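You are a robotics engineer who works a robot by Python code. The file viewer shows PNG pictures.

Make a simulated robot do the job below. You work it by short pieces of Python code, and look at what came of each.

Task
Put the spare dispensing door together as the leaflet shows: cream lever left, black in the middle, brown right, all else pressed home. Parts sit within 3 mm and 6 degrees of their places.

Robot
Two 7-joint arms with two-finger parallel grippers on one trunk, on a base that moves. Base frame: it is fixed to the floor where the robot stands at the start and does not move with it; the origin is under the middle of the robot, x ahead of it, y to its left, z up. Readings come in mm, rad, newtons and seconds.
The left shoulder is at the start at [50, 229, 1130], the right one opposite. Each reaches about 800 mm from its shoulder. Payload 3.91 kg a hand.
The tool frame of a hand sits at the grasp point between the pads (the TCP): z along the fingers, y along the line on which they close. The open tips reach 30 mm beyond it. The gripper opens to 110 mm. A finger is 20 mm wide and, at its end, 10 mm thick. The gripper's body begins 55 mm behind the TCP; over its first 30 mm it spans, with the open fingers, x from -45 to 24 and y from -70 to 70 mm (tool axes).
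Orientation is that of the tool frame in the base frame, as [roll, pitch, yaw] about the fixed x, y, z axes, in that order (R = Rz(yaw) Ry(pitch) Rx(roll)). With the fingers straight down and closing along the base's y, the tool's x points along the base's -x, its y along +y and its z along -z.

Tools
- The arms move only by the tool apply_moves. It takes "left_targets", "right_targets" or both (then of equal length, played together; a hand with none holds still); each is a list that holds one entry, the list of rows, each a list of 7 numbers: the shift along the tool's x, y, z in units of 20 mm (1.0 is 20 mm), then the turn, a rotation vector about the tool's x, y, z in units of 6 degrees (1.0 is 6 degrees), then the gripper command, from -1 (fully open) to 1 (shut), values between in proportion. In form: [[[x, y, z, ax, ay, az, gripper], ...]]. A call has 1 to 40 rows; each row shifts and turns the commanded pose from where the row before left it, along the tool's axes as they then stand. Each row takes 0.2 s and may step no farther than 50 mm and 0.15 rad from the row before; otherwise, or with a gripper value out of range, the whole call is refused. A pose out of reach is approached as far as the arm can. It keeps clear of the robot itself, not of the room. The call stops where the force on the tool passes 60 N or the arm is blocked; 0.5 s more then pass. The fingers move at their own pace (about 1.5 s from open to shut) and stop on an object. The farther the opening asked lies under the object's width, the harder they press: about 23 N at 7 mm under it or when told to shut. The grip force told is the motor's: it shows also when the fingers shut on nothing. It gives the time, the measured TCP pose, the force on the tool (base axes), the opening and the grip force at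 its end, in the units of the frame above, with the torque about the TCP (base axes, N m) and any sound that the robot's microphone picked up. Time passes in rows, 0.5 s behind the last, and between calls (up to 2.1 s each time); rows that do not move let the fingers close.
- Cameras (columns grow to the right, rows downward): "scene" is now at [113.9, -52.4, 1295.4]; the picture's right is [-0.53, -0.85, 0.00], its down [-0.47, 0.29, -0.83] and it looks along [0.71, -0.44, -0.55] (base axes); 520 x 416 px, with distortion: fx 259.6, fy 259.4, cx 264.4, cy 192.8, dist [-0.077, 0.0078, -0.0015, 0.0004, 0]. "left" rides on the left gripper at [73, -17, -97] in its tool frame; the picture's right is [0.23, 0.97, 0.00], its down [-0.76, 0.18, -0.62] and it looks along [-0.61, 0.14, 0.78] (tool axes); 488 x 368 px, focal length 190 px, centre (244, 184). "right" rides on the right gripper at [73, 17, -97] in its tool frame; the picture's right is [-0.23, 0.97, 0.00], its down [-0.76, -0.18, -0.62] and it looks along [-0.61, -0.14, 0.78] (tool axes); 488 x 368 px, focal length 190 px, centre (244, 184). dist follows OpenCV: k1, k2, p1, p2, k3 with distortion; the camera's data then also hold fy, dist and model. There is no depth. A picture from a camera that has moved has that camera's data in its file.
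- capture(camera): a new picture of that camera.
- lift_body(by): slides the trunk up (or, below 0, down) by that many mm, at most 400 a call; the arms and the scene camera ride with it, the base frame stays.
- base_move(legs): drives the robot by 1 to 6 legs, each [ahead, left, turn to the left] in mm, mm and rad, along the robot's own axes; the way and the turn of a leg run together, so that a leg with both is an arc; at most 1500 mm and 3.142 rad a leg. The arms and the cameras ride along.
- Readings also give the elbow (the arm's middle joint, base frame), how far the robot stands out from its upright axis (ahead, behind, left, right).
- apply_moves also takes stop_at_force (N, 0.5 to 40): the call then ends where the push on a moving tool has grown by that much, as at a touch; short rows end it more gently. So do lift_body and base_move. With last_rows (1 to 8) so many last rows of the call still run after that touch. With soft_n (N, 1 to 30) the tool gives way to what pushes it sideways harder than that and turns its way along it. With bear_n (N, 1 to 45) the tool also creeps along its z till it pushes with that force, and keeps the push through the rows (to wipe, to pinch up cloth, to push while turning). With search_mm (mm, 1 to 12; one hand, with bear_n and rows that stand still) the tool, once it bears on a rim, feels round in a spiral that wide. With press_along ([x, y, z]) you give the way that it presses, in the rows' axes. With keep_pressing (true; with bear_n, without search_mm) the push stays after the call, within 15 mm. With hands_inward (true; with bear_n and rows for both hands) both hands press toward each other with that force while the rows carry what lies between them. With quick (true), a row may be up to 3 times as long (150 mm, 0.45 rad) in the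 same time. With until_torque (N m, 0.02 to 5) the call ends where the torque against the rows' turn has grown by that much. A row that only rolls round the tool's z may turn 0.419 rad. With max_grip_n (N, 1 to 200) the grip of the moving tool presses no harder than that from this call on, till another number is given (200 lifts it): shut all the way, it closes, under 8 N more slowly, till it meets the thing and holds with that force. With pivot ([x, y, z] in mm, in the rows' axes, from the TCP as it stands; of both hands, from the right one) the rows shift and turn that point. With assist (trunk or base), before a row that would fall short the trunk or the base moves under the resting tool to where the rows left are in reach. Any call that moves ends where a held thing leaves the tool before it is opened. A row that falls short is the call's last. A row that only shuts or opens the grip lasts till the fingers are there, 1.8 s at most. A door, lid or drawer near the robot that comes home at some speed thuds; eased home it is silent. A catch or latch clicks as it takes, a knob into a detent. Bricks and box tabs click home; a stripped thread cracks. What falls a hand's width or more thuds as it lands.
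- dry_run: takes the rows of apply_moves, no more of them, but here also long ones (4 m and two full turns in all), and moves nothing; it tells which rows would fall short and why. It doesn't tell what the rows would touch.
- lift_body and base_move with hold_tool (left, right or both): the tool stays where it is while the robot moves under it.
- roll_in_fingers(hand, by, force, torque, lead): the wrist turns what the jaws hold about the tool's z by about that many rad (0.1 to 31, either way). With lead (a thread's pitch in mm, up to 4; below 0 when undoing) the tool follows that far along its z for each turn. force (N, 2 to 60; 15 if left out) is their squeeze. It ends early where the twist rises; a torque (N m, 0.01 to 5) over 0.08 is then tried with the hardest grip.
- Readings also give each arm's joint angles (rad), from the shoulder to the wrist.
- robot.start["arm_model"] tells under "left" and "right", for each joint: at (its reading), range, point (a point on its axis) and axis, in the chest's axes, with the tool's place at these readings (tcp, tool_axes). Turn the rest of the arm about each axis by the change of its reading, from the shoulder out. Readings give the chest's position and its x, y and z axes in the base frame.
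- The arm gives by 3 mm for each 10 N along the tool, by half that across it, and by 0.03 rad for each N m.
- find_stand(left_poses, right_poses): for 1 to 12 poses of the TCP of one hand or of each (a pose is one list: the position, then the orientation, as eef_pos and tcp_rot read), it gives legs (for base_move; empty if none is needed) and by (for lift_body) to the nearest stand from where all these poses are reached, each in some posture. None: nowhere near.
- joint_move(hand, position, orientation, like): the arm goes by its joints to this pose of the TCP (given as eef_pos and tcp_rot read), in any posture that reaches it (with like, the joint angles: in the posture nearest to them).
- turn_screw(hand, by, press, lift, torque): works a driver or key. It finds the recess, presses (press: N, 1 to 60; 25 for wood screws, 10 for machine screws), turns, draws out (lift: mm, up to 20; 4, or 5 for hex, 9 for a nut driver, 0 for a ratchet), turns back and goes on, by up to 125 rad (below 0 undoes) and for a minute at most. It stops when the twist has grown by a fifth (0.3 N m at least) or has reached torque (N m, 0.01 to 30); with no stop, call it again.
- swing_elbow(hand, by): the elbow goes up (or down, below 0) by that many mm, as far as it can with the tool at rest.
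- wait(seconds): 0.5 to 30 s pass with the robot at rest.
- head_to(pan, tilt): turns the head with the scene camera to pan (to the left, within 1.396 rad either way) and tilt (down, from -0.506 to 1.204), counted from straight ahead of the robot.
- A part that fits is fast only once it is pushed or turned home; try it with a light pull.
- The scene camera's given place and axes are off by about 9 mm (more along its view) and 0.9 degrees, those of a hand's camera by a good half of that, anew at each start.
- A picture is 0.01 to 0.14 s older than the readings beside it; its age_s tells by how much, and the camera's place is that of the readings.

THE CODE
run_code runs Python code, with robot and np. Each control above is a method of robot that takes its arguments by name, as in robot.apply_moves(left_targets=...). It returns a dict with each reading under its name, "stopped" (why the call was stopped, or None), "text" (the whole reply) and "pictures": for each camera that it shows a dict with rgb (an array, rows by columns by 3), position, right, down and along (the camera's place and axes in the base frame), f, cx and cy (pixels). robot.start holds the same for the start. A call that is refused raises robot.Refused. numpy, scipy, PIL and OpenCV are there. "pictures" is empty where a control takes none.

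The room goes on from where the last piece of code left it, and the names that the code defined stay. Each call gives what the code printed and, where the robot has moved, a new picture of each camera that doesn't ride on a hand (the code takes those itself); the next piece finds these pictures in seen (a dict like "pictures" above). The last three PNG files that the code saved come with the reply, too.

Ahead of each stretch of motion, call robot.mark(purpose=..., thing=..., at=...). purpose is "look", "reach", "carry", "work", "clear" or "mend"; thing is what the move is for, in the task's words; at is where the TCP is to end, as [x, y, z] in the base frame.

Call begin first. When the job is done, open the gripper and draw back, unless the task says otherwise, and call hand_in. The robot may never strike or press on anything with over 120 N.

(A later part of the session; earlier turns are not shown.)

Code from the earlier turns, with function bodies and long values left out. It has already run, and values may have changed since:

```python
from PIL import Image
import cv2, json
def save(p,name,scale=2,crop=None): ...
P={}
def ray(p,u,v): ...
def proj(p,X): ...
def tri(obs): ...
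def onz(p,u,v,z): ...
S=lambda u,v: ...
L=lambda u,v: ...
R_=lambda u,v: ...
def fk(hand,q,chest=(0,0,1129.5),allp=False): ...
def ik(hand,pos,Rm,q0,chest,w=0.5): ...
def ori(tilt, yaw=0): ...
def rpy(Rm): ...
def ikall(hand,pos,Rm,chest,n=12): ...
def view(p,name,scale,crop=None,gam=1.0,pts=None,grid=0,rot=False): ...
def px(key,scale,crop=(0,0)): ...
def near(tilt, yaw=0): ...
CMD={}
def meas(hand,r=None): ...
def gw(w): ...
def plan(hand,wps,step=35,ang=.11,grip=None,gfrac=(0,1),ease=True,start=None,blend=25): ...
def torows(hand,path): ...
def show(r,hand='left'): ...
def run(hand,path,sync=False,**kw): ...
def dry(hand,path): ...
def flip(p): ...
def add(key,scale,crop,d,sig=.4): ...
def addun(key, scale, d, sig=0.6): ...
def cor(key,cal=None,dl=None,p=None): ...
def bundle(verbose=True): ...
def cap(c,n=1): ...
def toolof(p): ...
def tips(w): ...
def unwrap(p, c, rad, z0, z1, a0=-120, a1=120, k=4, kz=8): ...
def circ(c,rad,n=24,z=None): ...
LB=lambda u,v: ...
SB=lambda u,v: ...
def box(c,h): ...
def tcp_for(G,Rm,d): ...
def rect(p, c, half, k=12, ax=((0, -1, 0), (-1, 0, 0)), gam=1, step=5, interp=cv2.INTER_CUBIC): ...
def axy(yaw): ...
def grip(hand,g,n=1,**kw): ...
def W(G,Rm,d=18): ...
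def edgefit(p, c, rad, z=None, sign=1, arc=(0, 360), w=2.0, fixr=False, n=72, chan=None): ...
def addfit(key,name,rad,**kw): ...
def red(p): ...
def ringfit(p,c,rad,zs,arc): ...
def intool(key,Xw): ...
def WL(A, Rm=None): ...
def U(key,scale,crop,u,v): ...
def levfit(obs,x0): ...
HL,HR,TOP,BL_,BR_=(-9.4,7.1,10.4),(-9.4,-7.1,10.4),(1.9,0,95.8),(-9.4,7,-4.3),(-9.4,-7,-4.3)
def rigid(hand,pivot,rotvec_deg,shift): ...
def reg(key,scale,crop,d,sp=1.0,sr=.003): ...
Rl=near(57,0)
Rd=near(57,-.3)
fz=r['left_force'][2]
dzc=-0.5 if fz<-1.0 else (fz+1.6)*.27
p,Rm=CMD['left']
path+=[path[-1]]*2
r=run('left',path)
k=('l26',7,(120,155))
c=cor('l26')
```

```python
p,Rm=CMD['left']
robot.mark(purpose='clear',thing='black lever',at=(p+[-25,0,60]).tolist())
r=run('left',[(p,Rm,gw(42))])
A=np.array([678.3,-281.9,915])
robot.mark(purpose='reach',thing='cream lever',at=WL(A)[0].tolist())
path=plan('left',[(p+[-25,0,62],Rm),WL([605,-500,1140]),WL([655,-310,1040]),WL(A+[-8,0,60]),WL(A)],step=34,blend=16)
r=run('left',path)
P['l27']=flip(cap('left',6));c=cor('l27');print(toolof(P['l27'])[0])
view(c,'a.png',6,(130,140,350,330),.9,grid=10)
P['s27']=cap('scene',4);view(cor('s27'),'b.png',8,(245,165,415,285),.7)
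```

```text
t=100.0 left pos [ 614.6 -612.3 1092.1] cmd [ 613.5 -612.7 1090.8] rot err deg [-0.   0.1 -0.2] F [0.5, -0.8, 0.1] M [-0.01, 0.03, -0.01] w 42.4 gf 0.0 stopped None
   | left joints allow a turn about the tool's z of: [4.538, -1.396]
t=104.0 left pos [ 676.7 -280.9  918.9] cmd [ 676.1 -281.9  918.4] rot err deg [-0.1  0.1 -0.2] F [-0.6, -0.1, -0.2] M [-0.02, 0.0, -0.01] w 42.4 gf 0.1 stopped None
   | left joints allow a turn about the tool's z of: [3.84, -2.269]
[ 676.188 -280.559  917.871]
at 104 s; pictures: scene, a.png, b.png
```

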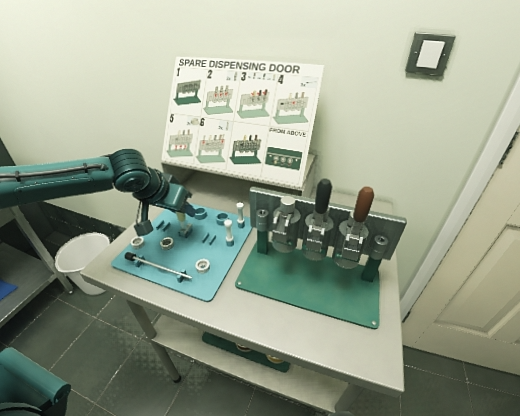

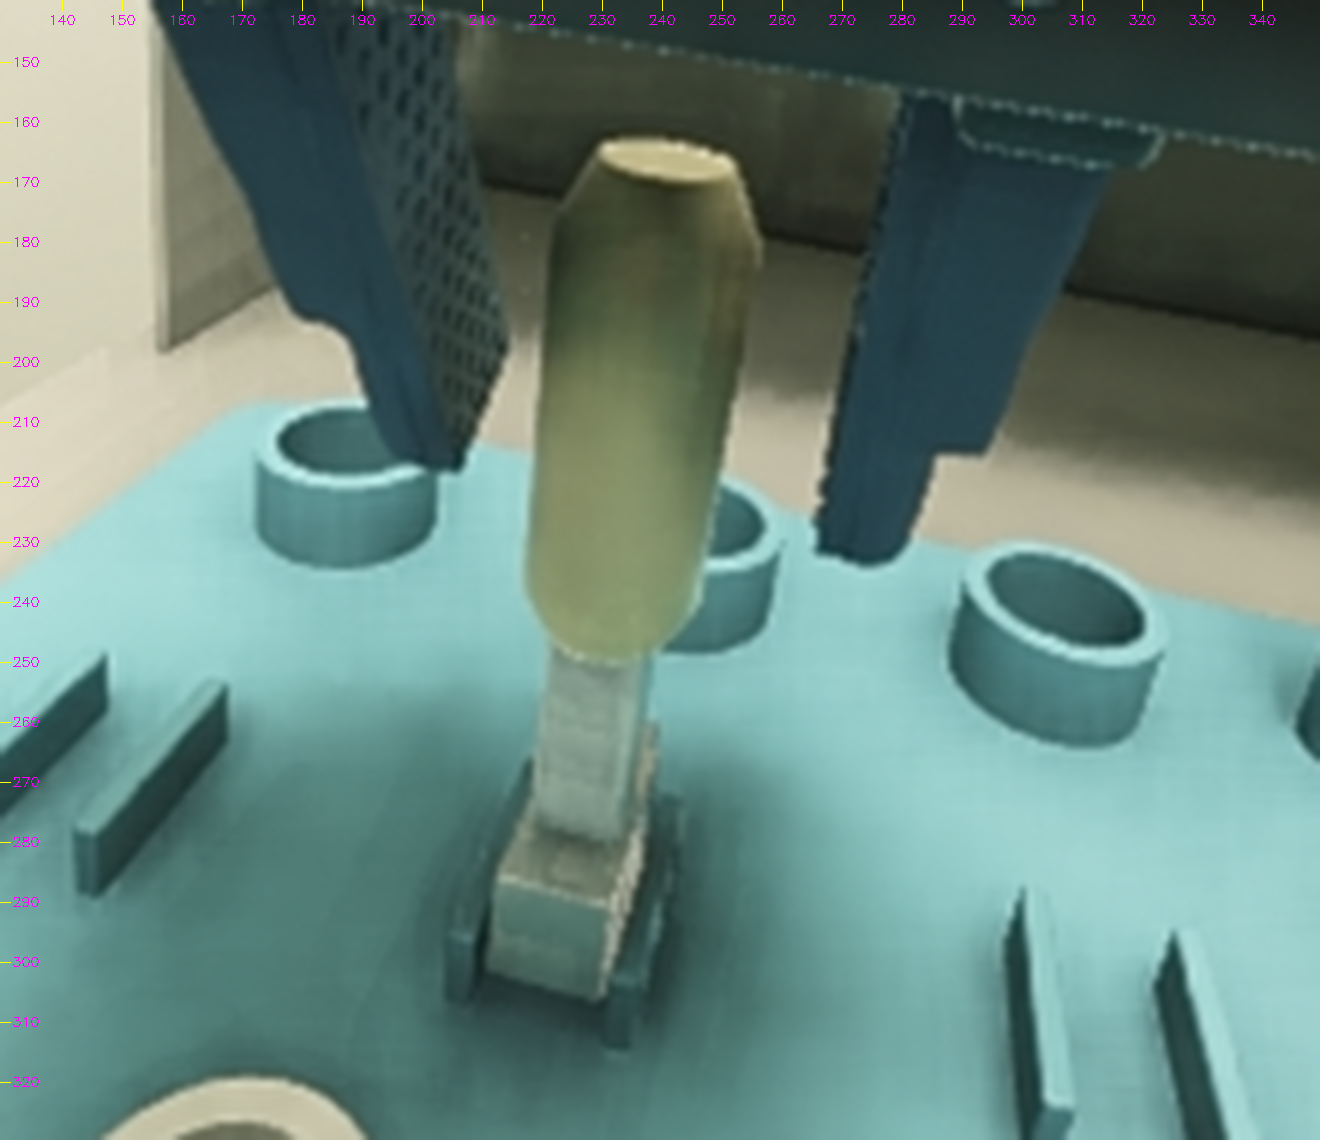

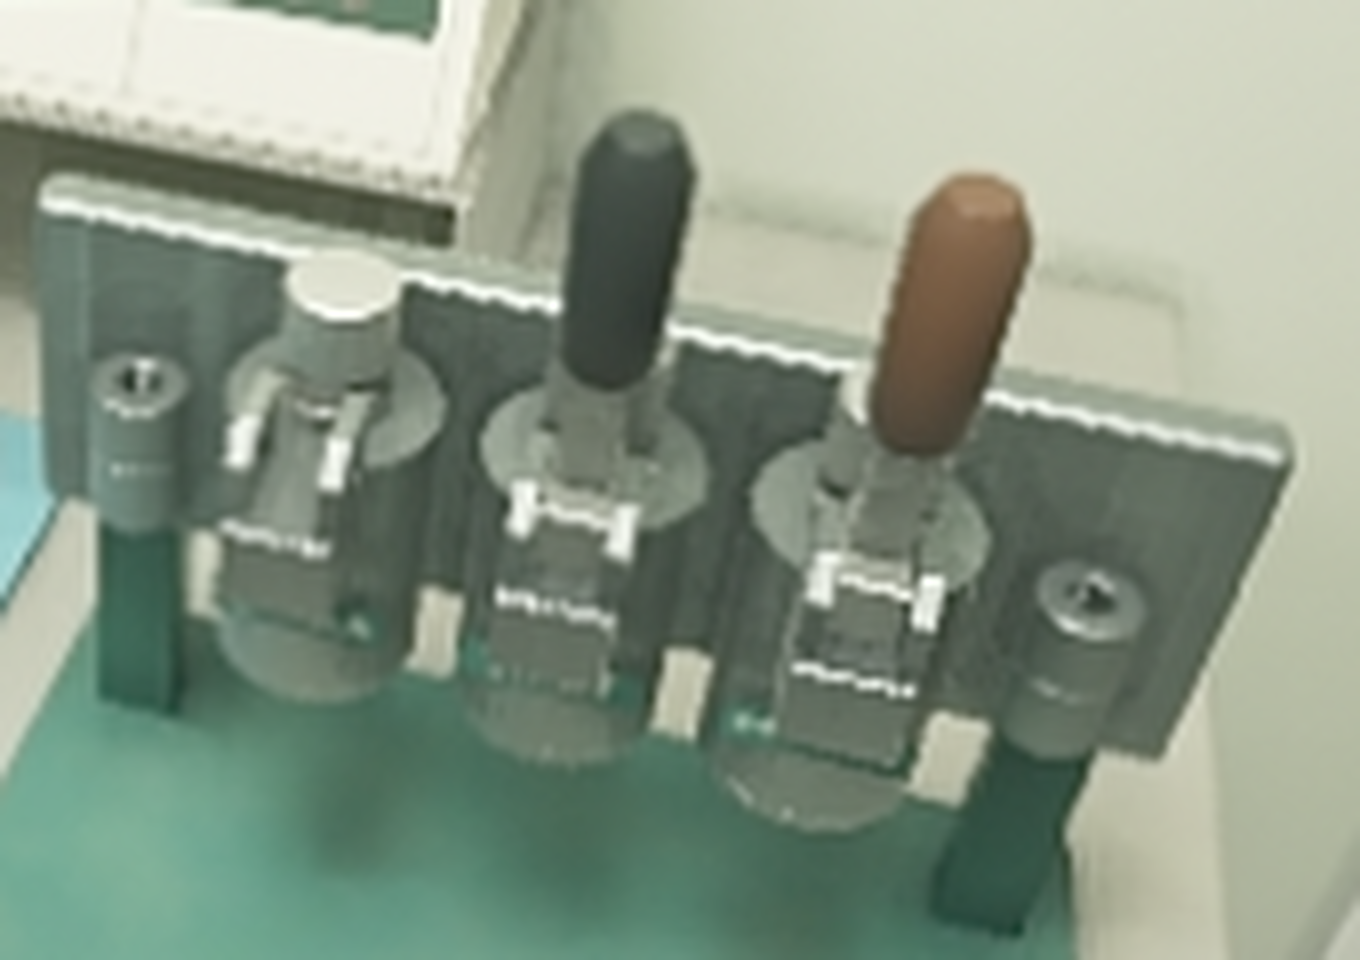

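```python
r=grip('left',1.)
p0=CMD['left'][0].copy()
Td=np.array([576,-552.9,1092.6])
robot.mark(purpose='carry',thing='cream lever',at=Td.tolist())
if 18<r['left_gripper_width']<26:
    path=plan('left',[(p0+[0,0,45],Rl),(p0+[-50,-10,110],Rl),(np.array([560,-410,1090]),Rd),(np.array([545,-525,1093]),Rd),(Td+[-27,0,0],Rd)],step=30,blend=16)
    path+=plan('left',[(Td,Rd)],step=9,start=(Td+[-27,0,0],Rd),ease=False)
    r=run('left',path)
    P['l28']=flip(cap('left',10));c=cor('l28');print(toolof(P['l28'])[0],CMD['left'][0])
    view(c,'a.png',6,(160,155,420,335),.7,grid=10)
```

```text
t=105.2 left pos [ 676.5 -280.9  919. ] cmd [ 676.1 -281.9  918.4] rot err deg [-0.1  0.1 -0.2] F [-0.8, -0.7, 0.2] M [0.0, 0.01, -0.03] w 21.0 gf 23.1 stopped None
   | left joints allow a turn about the tool's z of: [3.84, -2.269]
t=109.7 left pos [ 576.2 -553.9 1093.6] cmd [ 576.  -552.9 1092.6] rot err deg [-0.1  0.1  0.1] F [0.3, 0.9, -1.4] M [-0.01, 0.0, 0.03] w 20.9 gf 23.1 stopped None
   | left joints allow a turn about the tool's z of: [4.538, -1.396]
[ 576.662 -552.607 1092.422] [ 576.  -552.9 1092.6]
at 110 s; pictures: scene, a.png
```

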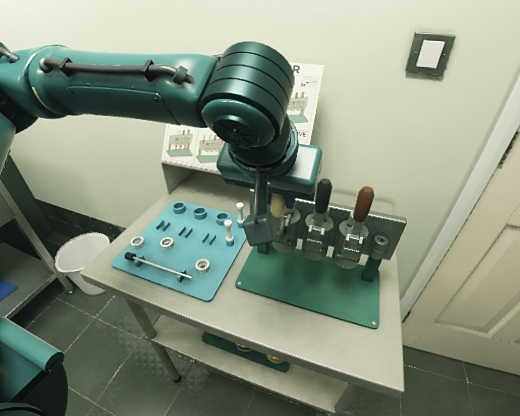

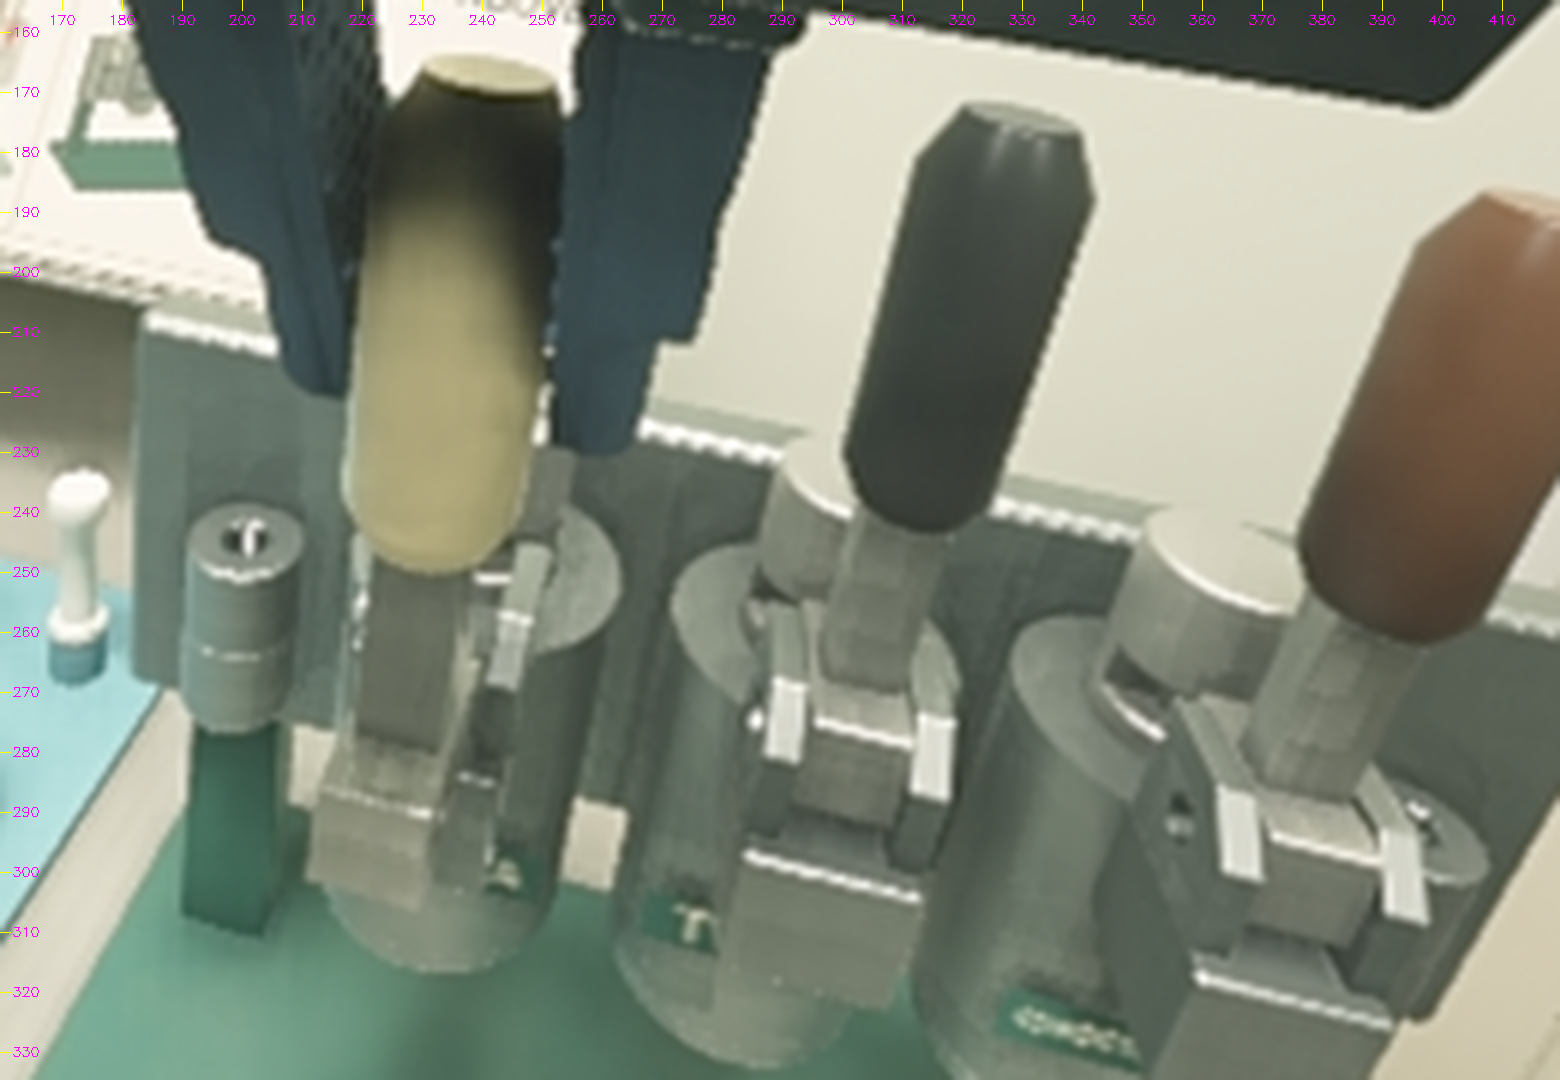

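```python
reg('l28',6,(160,155),dict(fMl=(742,853),fMr=(922,900),fRl=(1192,971),fRr=(1397,1025),hL=(245,540),gF=(79,488),fLr=(498,782)))
k=('l28',6,(160,155))
x28=levfit([(U(*k,319,782),HL),(U(*k,434,813),HR),(U(*k,489,74),TOP),(U(*k,307,879),BL_),(U(*k,421,910),BR_)],[577,-553,1010,0])
print('black heel',onz(*U(*k,864,733),1018),'ear edges',onz(*U(*k,790,682),1018.3),onz(*U(*k,938,719),1018.3))
print('brown heel',onz(*U(*k,1326,849),1018),'ear edges',onz(*U(*k,1235,790),1018.3),onz(*U(*k,1399,834),1018.3))
c=cor('l28')
a=rect(c,[590,-553,1020.6],(20,30),16,axy(-.3),.7);b=rect(c,[590,-553,1018.3],(20,30),16,axy(-.3),.7)
Image.fromarray(np.hstack([a,b])).save('a.png')
def prof(key,y0,z,xs):
    c=cor(key);ys=np.arange(-12,15,.1);g=c['rgb'].astype(np.float32).mean(2);out=[]
    for x in np.arange(xs[0],xs[1],.5):
        uv=proj(c,np.stack([np.full(len(ys),x),y0-ys,np.full(len(ys),z)],1)).astype(np.float32)
        out.append(cv2.remap(g,uv[None,:,0].copy(),uv[None,:,1].copy(),cv2.INTER_CUBIC)[0])
    return ys,np.gradient(np.mean(out,0))
def edges(key,y0,zf,xf):
    ys,d=prof(key,y0,zf,xf);m=(ys>5)&(ys<9);e1=ys[m][np.argmin(d[m])]
    ys,d=prof(key,y0,1018.3,(608,620));m=(ys>5.5)&(ys<9);e2=ys[m][np.argmax(d[m])];m=ys>11;e3=ys[m][np.argmin(d[m])]
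    print(key,'foot right edge',e1.round(2),'ear',e2.round(2),e3.round(2),'gap',round((e2+e3)/2-2.5-e1,2))
edges('l17',-672.6,1019.5,(583,589));edges('l22',-612.8,1019.7,(581,587));edges('l23',-612.8,1020.8,(589,595));edges('l24',-612.8,1020.8,(589,595));edges('l28',-553,1020.6,(586,592))
```

```text
l28 reg [ 2.  -5.7 11.3] [-0.46  3.79  3.43] res [  1.3  -2.9  -0.5  -1.7  -0.2   1.6  -1.5   3.    7.6  -6.7 -11.4  13.6   2.7  -4.1]
lever hole [ 568.8 -553.5 1015.7    1.6] res [-0.4  0.1 -0.3  1.4  0.8 -0.   0.3 -1.4 -0.5 -0.2]
black heel [ 599.793 -612.429 1018.   ] ear edges [ 604.852 -601.917 1018.3  ] [ 606.073 -622.979 1018.3  ]
brown heel [ 603.519 -672.964 1018.   ] ear edges [ 609.004 -663.297 1018.3  ] [ 609.666 -684.16  1018.3  ]
l17 foot right edge 6.9 ear 7.6 12.8 gap 0.8
l22 foot right edge 7.7 ear 7.5 12.4 gap -0.25
l23 foot right edge 7.5 ear 7.4 12.3 gap -0.15
l24 foot right edge 6.2 ear 7.3 12.2 gap 1.05
l28 foot right edge 5.7 ear 5.6 13.3 gap 1.25
at 110 s; pictures: a.png
```

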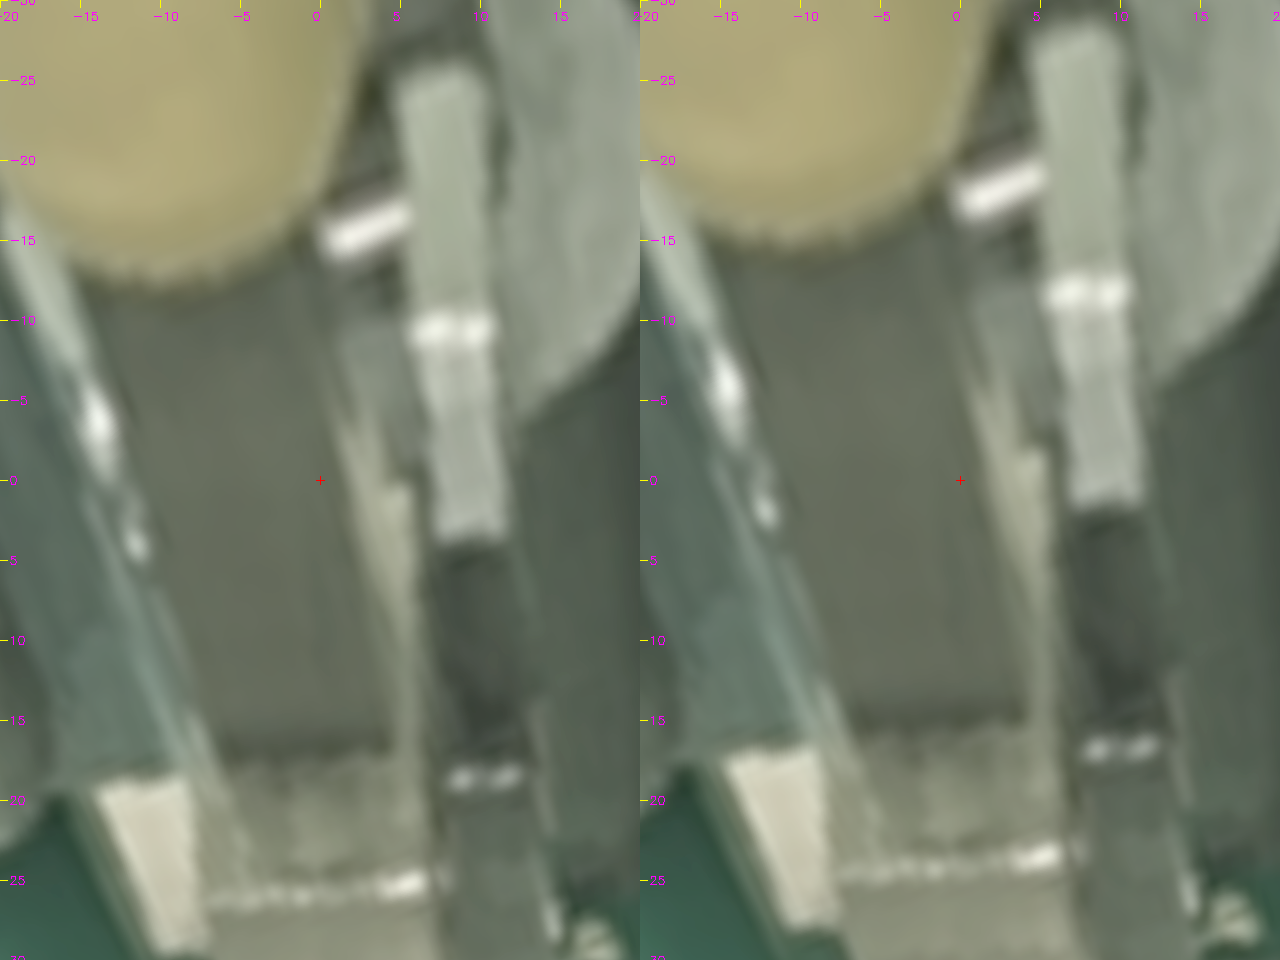

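```python
reg('l28',6,(160,155),dict(fMl=(742,853),fMr=(922,900),fRl=(1192,971),fRr=(1397,1025),hL=(245,540),gB=(79,488),fLr=(498,782)))
x28=levfit([(U(*k,319,782),HL),(U(*k,434,813),HR),(U(*k,489,74),TOP),(U(*k,307,879),BL_),(U(*k,421,910),BR_)],[577,-553,1010,0])
print('black heel',onz(*U(*k,864,733),1018),'ear edges',onz(*U(*k,790,682),1018.3),onz(*U(*k,938,719),1018.3))
print('brown heel',onz(*U(*k,1326,849),1018),'ear edges',onz(*U(*k,1235,790),1018.3),onz(*U(*k,1399,834),1018.3))
c=cor('l28')
a=rect(c,[590,-553,1020.6],(20,30),16,axy(-.3),.7);b=rect(c,[590,-553,1018.3],(20,30),16,axy(-.3),.7)
Image.fromarray(np.hstack([a,b])).save('a.png')
edges('l28',-553,1020.6,(586,592))
```

```text
l28 reg [-0.1 -0.7  0.2] [ 0.07  0.05 -0.02] res [ 0.5 -0.3 -0.3 -0.4  0.7  0.6 -0.6  0.  -0.1 -0.4 -0.1  0.3 -0.1  0.2]
lever hole [ 577.2 -552.9 1009.6    1.9] res [-0.2  0.2  0.   0.2  0.3 -0.   0.2 -0.2 -0.4 -0.2]
black heel [ 600.231 -613.201 1018.   ] ear edges [ 606.248 -603.378 1018.3  ] [ 606.022 -623.972 1018.3  ]
brown heel [ 599.834 -672.016 1018.   ] ear edges [ 606.211 -663.307 1018.3  ] [ 605.416 -683.49  1018.3  ]
l28 foot right edge 7.2 ear 7.7 12.7 gap 0.5
at 110 s; pictures: a.png
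```

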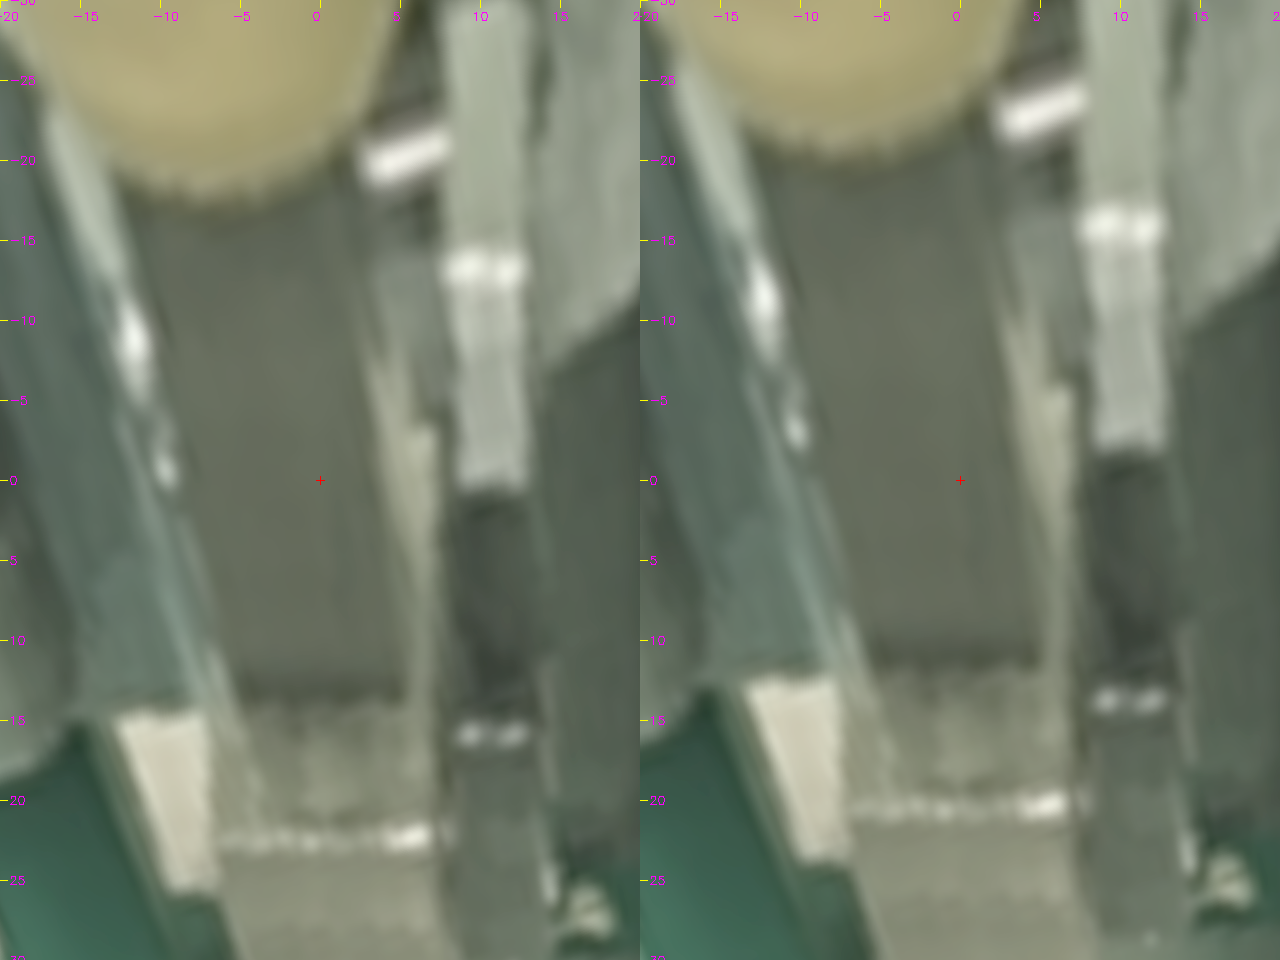

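```python
p,Rm=CMD['left']
robot.mark(purpose='work',thing='cream lever into the left piston slot',at=(p+[34,0,-2.5]).tolist())
path=plan('left',[(p+[2,0,.4],Rm),(p+[11,-.05,.4],Rm),(p+[18.5,-.1,-2.6],Rm)],step=3,ease=False,blend=0);path+=[path[-1]]*3
r=run('left',path,stop_at_force=1.8)
P['l29']=flip(cap('left',6));c=cor('l29')
view(c,'a.png',6,(160,155,420,350),.7,grid=10)
```

```text
t=111.8 left pos [ 594.1 -554.1 1090.4] cmd [ 594.5 -553.  1090. ] rot err deg [-0.1  0.1  0.1] F [-1.2, -0.4, -2.0] M [0.02, 0.01, 0.01] w 20.9 gf 23.2 stopped None
   | left joints allow a turn about the tool's z of: [4.538, -1.571]
at 112 s; pictures: scene, a.png
```

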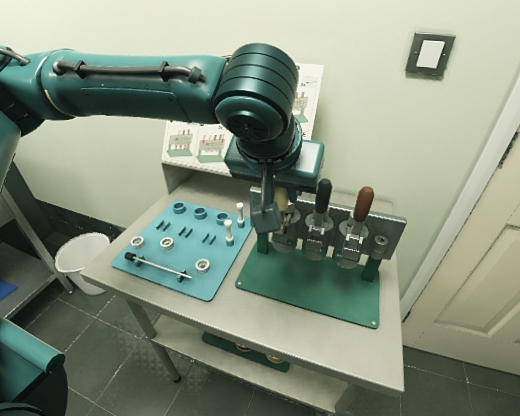

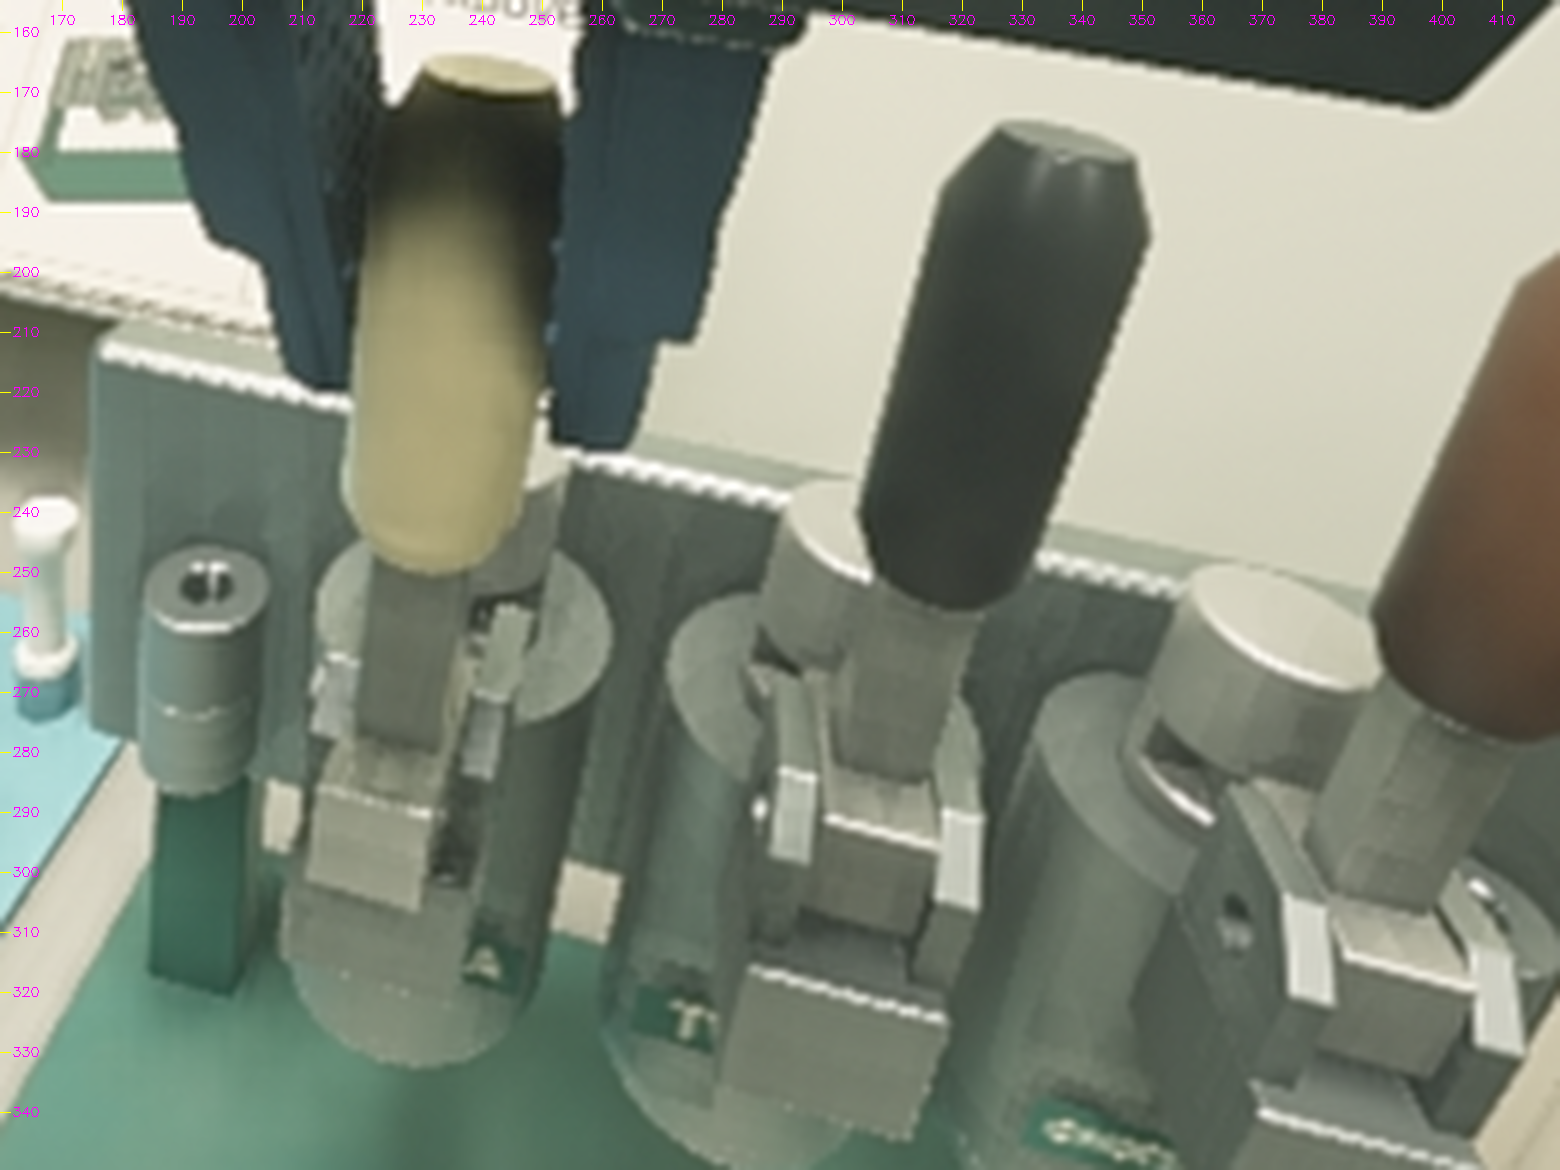

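```python
p,Rm=CMD['left']
r=run('left',[(p+[1,0,-.5],Rm,1.)]+[(p+[2,0,-1.0],Rm,1.)]*4)
fz=r['left_force'][2]
dzc=-0.3 if fz<-1.0 else (fz+1.6)*.27
print('dz',dzc)
p,Rm=CMD['left']
path=plan('left',[(p+[.5,0,dzc],Rm),(p+[14.0,-.1,dzc],Rm)],step=2.5,ease=False,blend=0);path+=[path[-1]]*2
r=run('left',path)
P['l30']=flip(cap('left',8));c=cor('l30')
view(c,'a.png',6,(160,155,420,368),.7,grid=10)
```

```text
t=112.9 left pos [ 595.9 -553.3 1090.6] cmd [ 596.5 -553.  1089. ] rot err deg [-0.  -0.1  0.2] F [-0.4, -0.8, 2.3] M [-0.05, -0.02, 0.0] w 20.9 gf 23.3 stopped None
   | left joints allow a turn about the tool's z of: [4.538, -1.571]
dz 1.053
t=114.6 left pos [ 608.  -554.  1091.1] cmd [ 610.5 -553.1 1090.1] rot err deg [0.  0.1 0.1] F [-1.0, 0.1, 0.2] M [0.02, 0.04, -0.04] w 20.9 gf 23.1 stopped None
   | left joints allow a turn about the tool's z of: [4.363, -1.571]
at 115 s; pictures: scene, a.png
```

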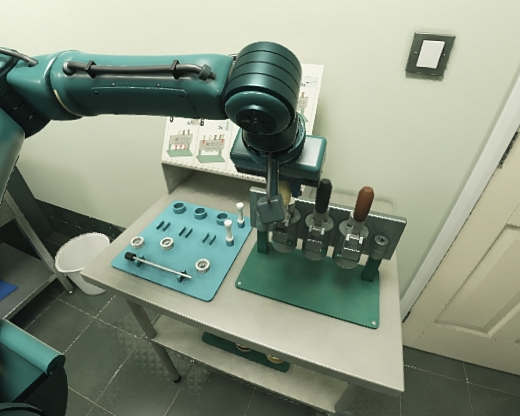

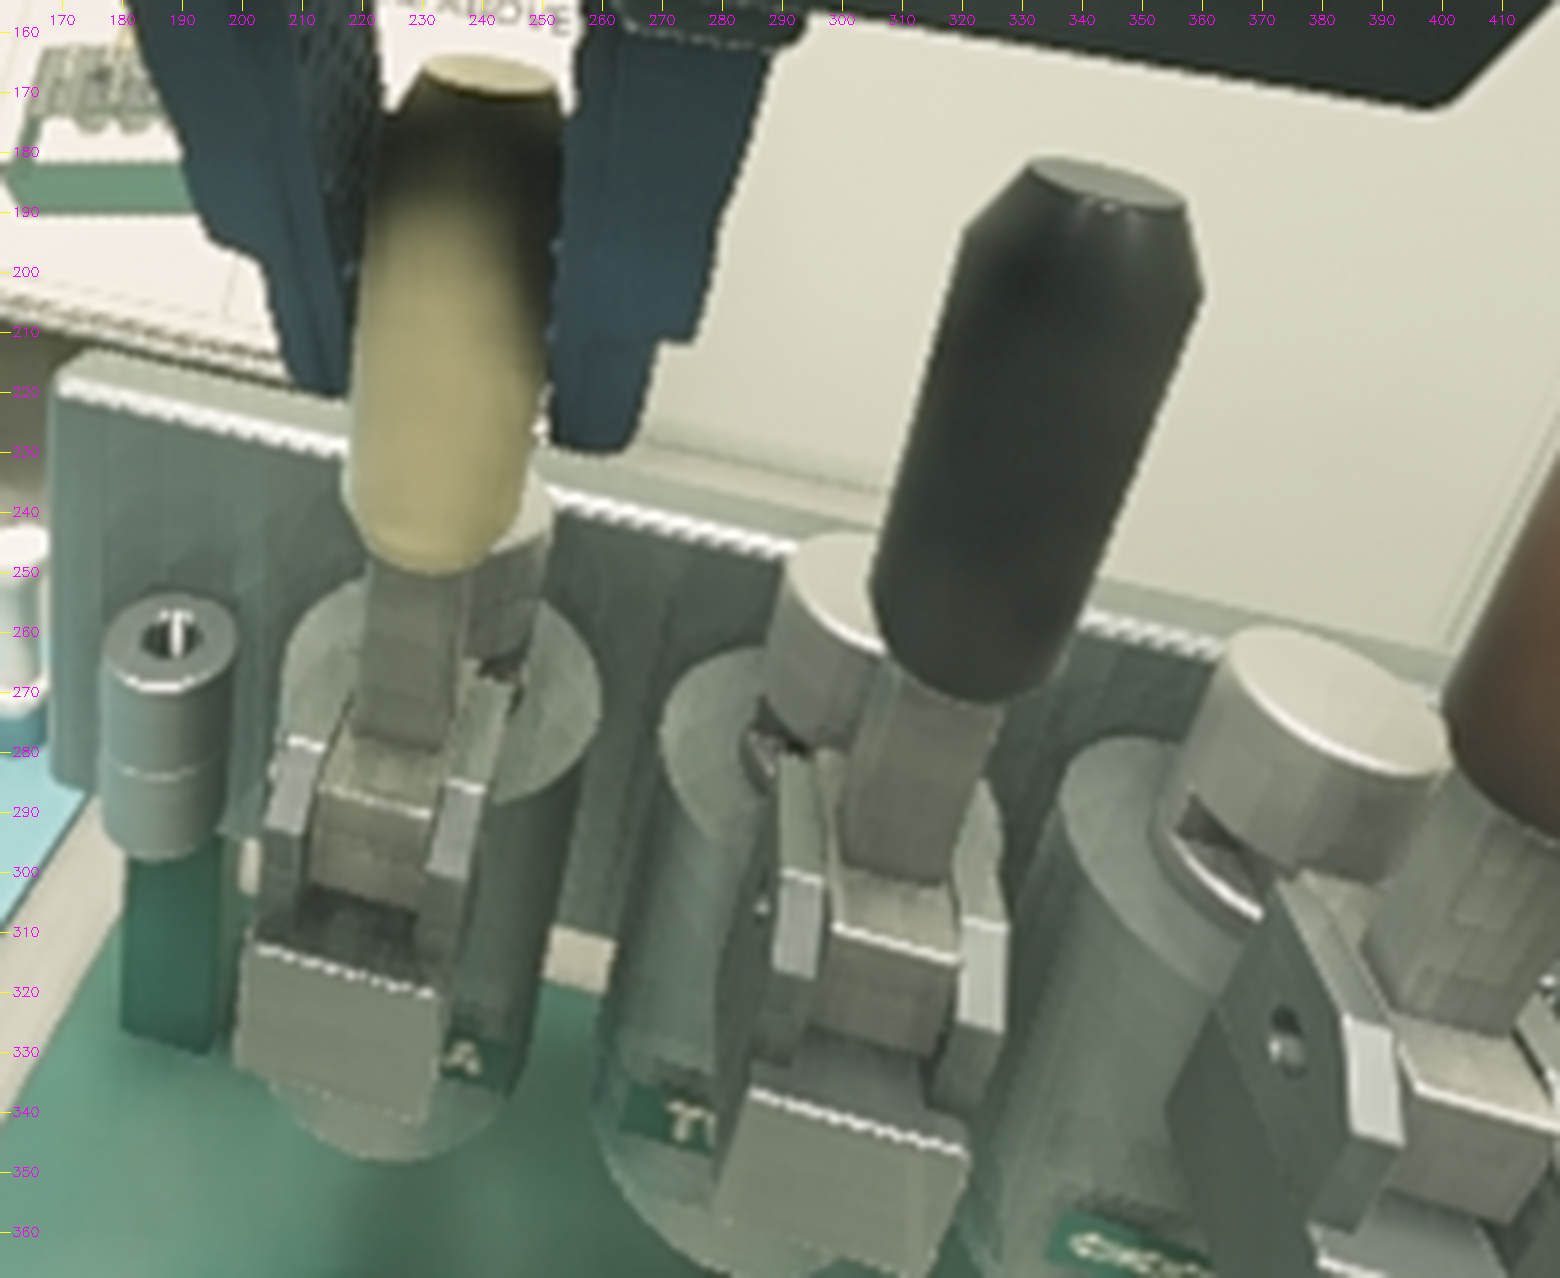

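```python
reg('l30',6,(160,155),dict(fMl=(751,1091),fMr=(969,1154),fLl=(252,946),fLr=(441,996),hL=(170,640),tR=(1334,702),fRl=(1314,1257)))
k=('l30',6,(160,155))
x30=levfit([(U(*k,319,782),HL),(U(*k,434,813),HR),(U(*k,489,75),TOP),(U(*k,307,884),BL_),(U(*k,418,912),BR_)],[610,-553,1008,0])
c=cor('l30')
Image.fromarray(rect(c,[612,-603,1018.2],(80,28),10,axy(-.3),.7)).save('a.png')
Image.fromarray(rect(c,[612,-660.2,1008],(20,16),20,((-1,0,0),(0,0,-1)),.7)).save('b.png')
```

```text
l30 reg [-0.1  0.3  1.5] [-0.04 -0.03 -0.12] res [-0.2 -0.2 -0.1 -0.1 -0.7 -0.4  0.7  0.3  0.4  0.  -0.4 -0.3  0.4  0.4]
lever hole [ 609.5 -552.9 1007.8    2.9] res [-0.3  0.3 -0.1  0.3  0.5  0.  -0.  -0.6 -0.1 -0.1]
at 115 s; pictures: a.png, b.png
```

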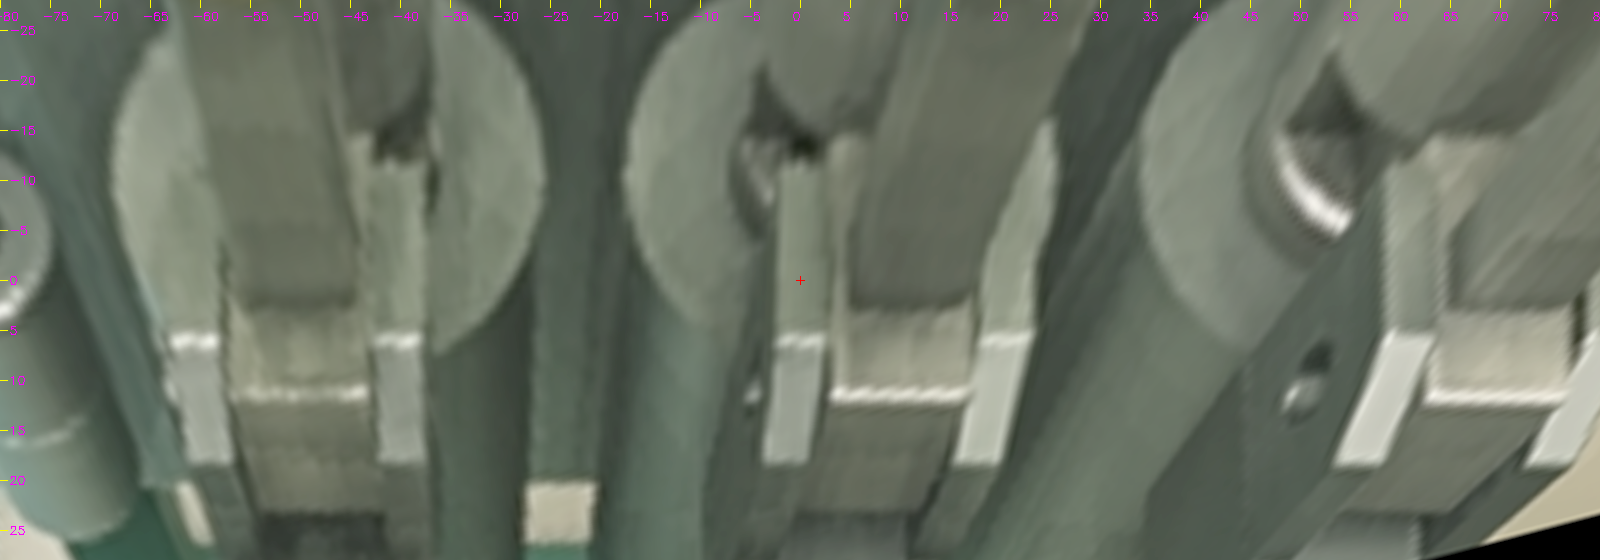

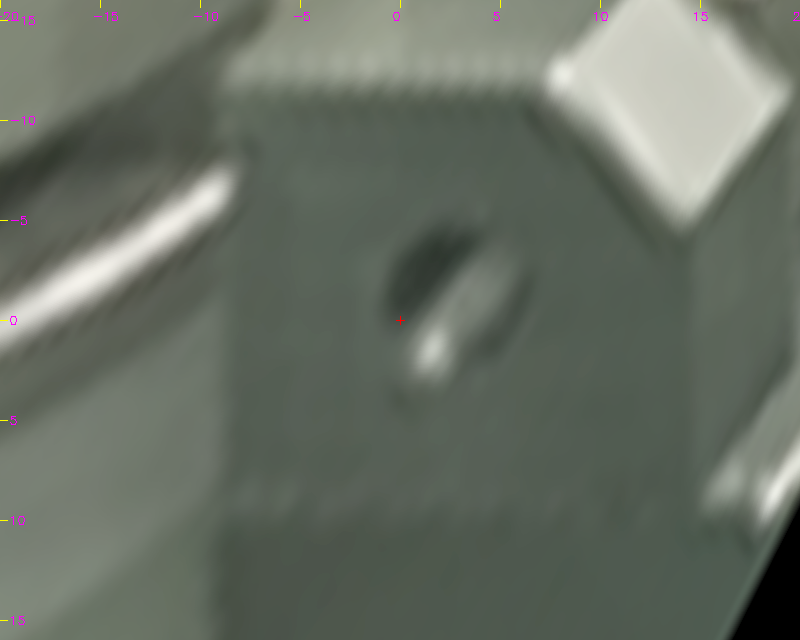

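```python
ks=('s1',10,(105,170));kl=('l1f',8,(50,165))
print('tip',tri([U(*ks,864,1061),U(*kl,592,882)]))
print('shaft start',tri([U(*ks,272,857),U(*kl,135,760),U('l4',3,(0,0),139,616)]))
print('knob end',tri([U(*ks,205,838),U(*kl,80,745)]))
ims=[rect(cor(kk),[558,-290,836],(110,22),7,axy(0),.8,10) for kk in('l1f','s1','l4','l0f','r0f')]
Image.fromarray(np.vstack(ims)).save('a.png')
ims=[rect(cor('l10'),[610,yy,1008],(22,22),12,((-1,0,0),(0,0,-1)),.8) for yy in(-540.5,-537)]+[rect(cor(kk),[610,-540,1008],(22,22),12,axy(0),.8) for kk in('l12',)]
ims2=[rect(cor(kk),[610,-540,1008],(22,22),12,axy(0),.8) for kk in('l1f','l13','l30')]
Image.fromarray(np.vstack([np.hstack(ims),np.hstack(ims2)])).save('b.png')
view(cor('l11'),'c.png',12,(405,80,488,185),.7,grid=10)
```

```text
tip (array([ 558.561, -376.459,  838.954]), [0.5, 0.5])
shaft start (array([ 556.46 , -219.294,  842.401]), [0.8, 1.0, 1.6])
knob end (array([ 556.171, -198.874,  842.823]), [0.7, 0.7])
at 115 s; pictures: a.png, b.png, c.png
```

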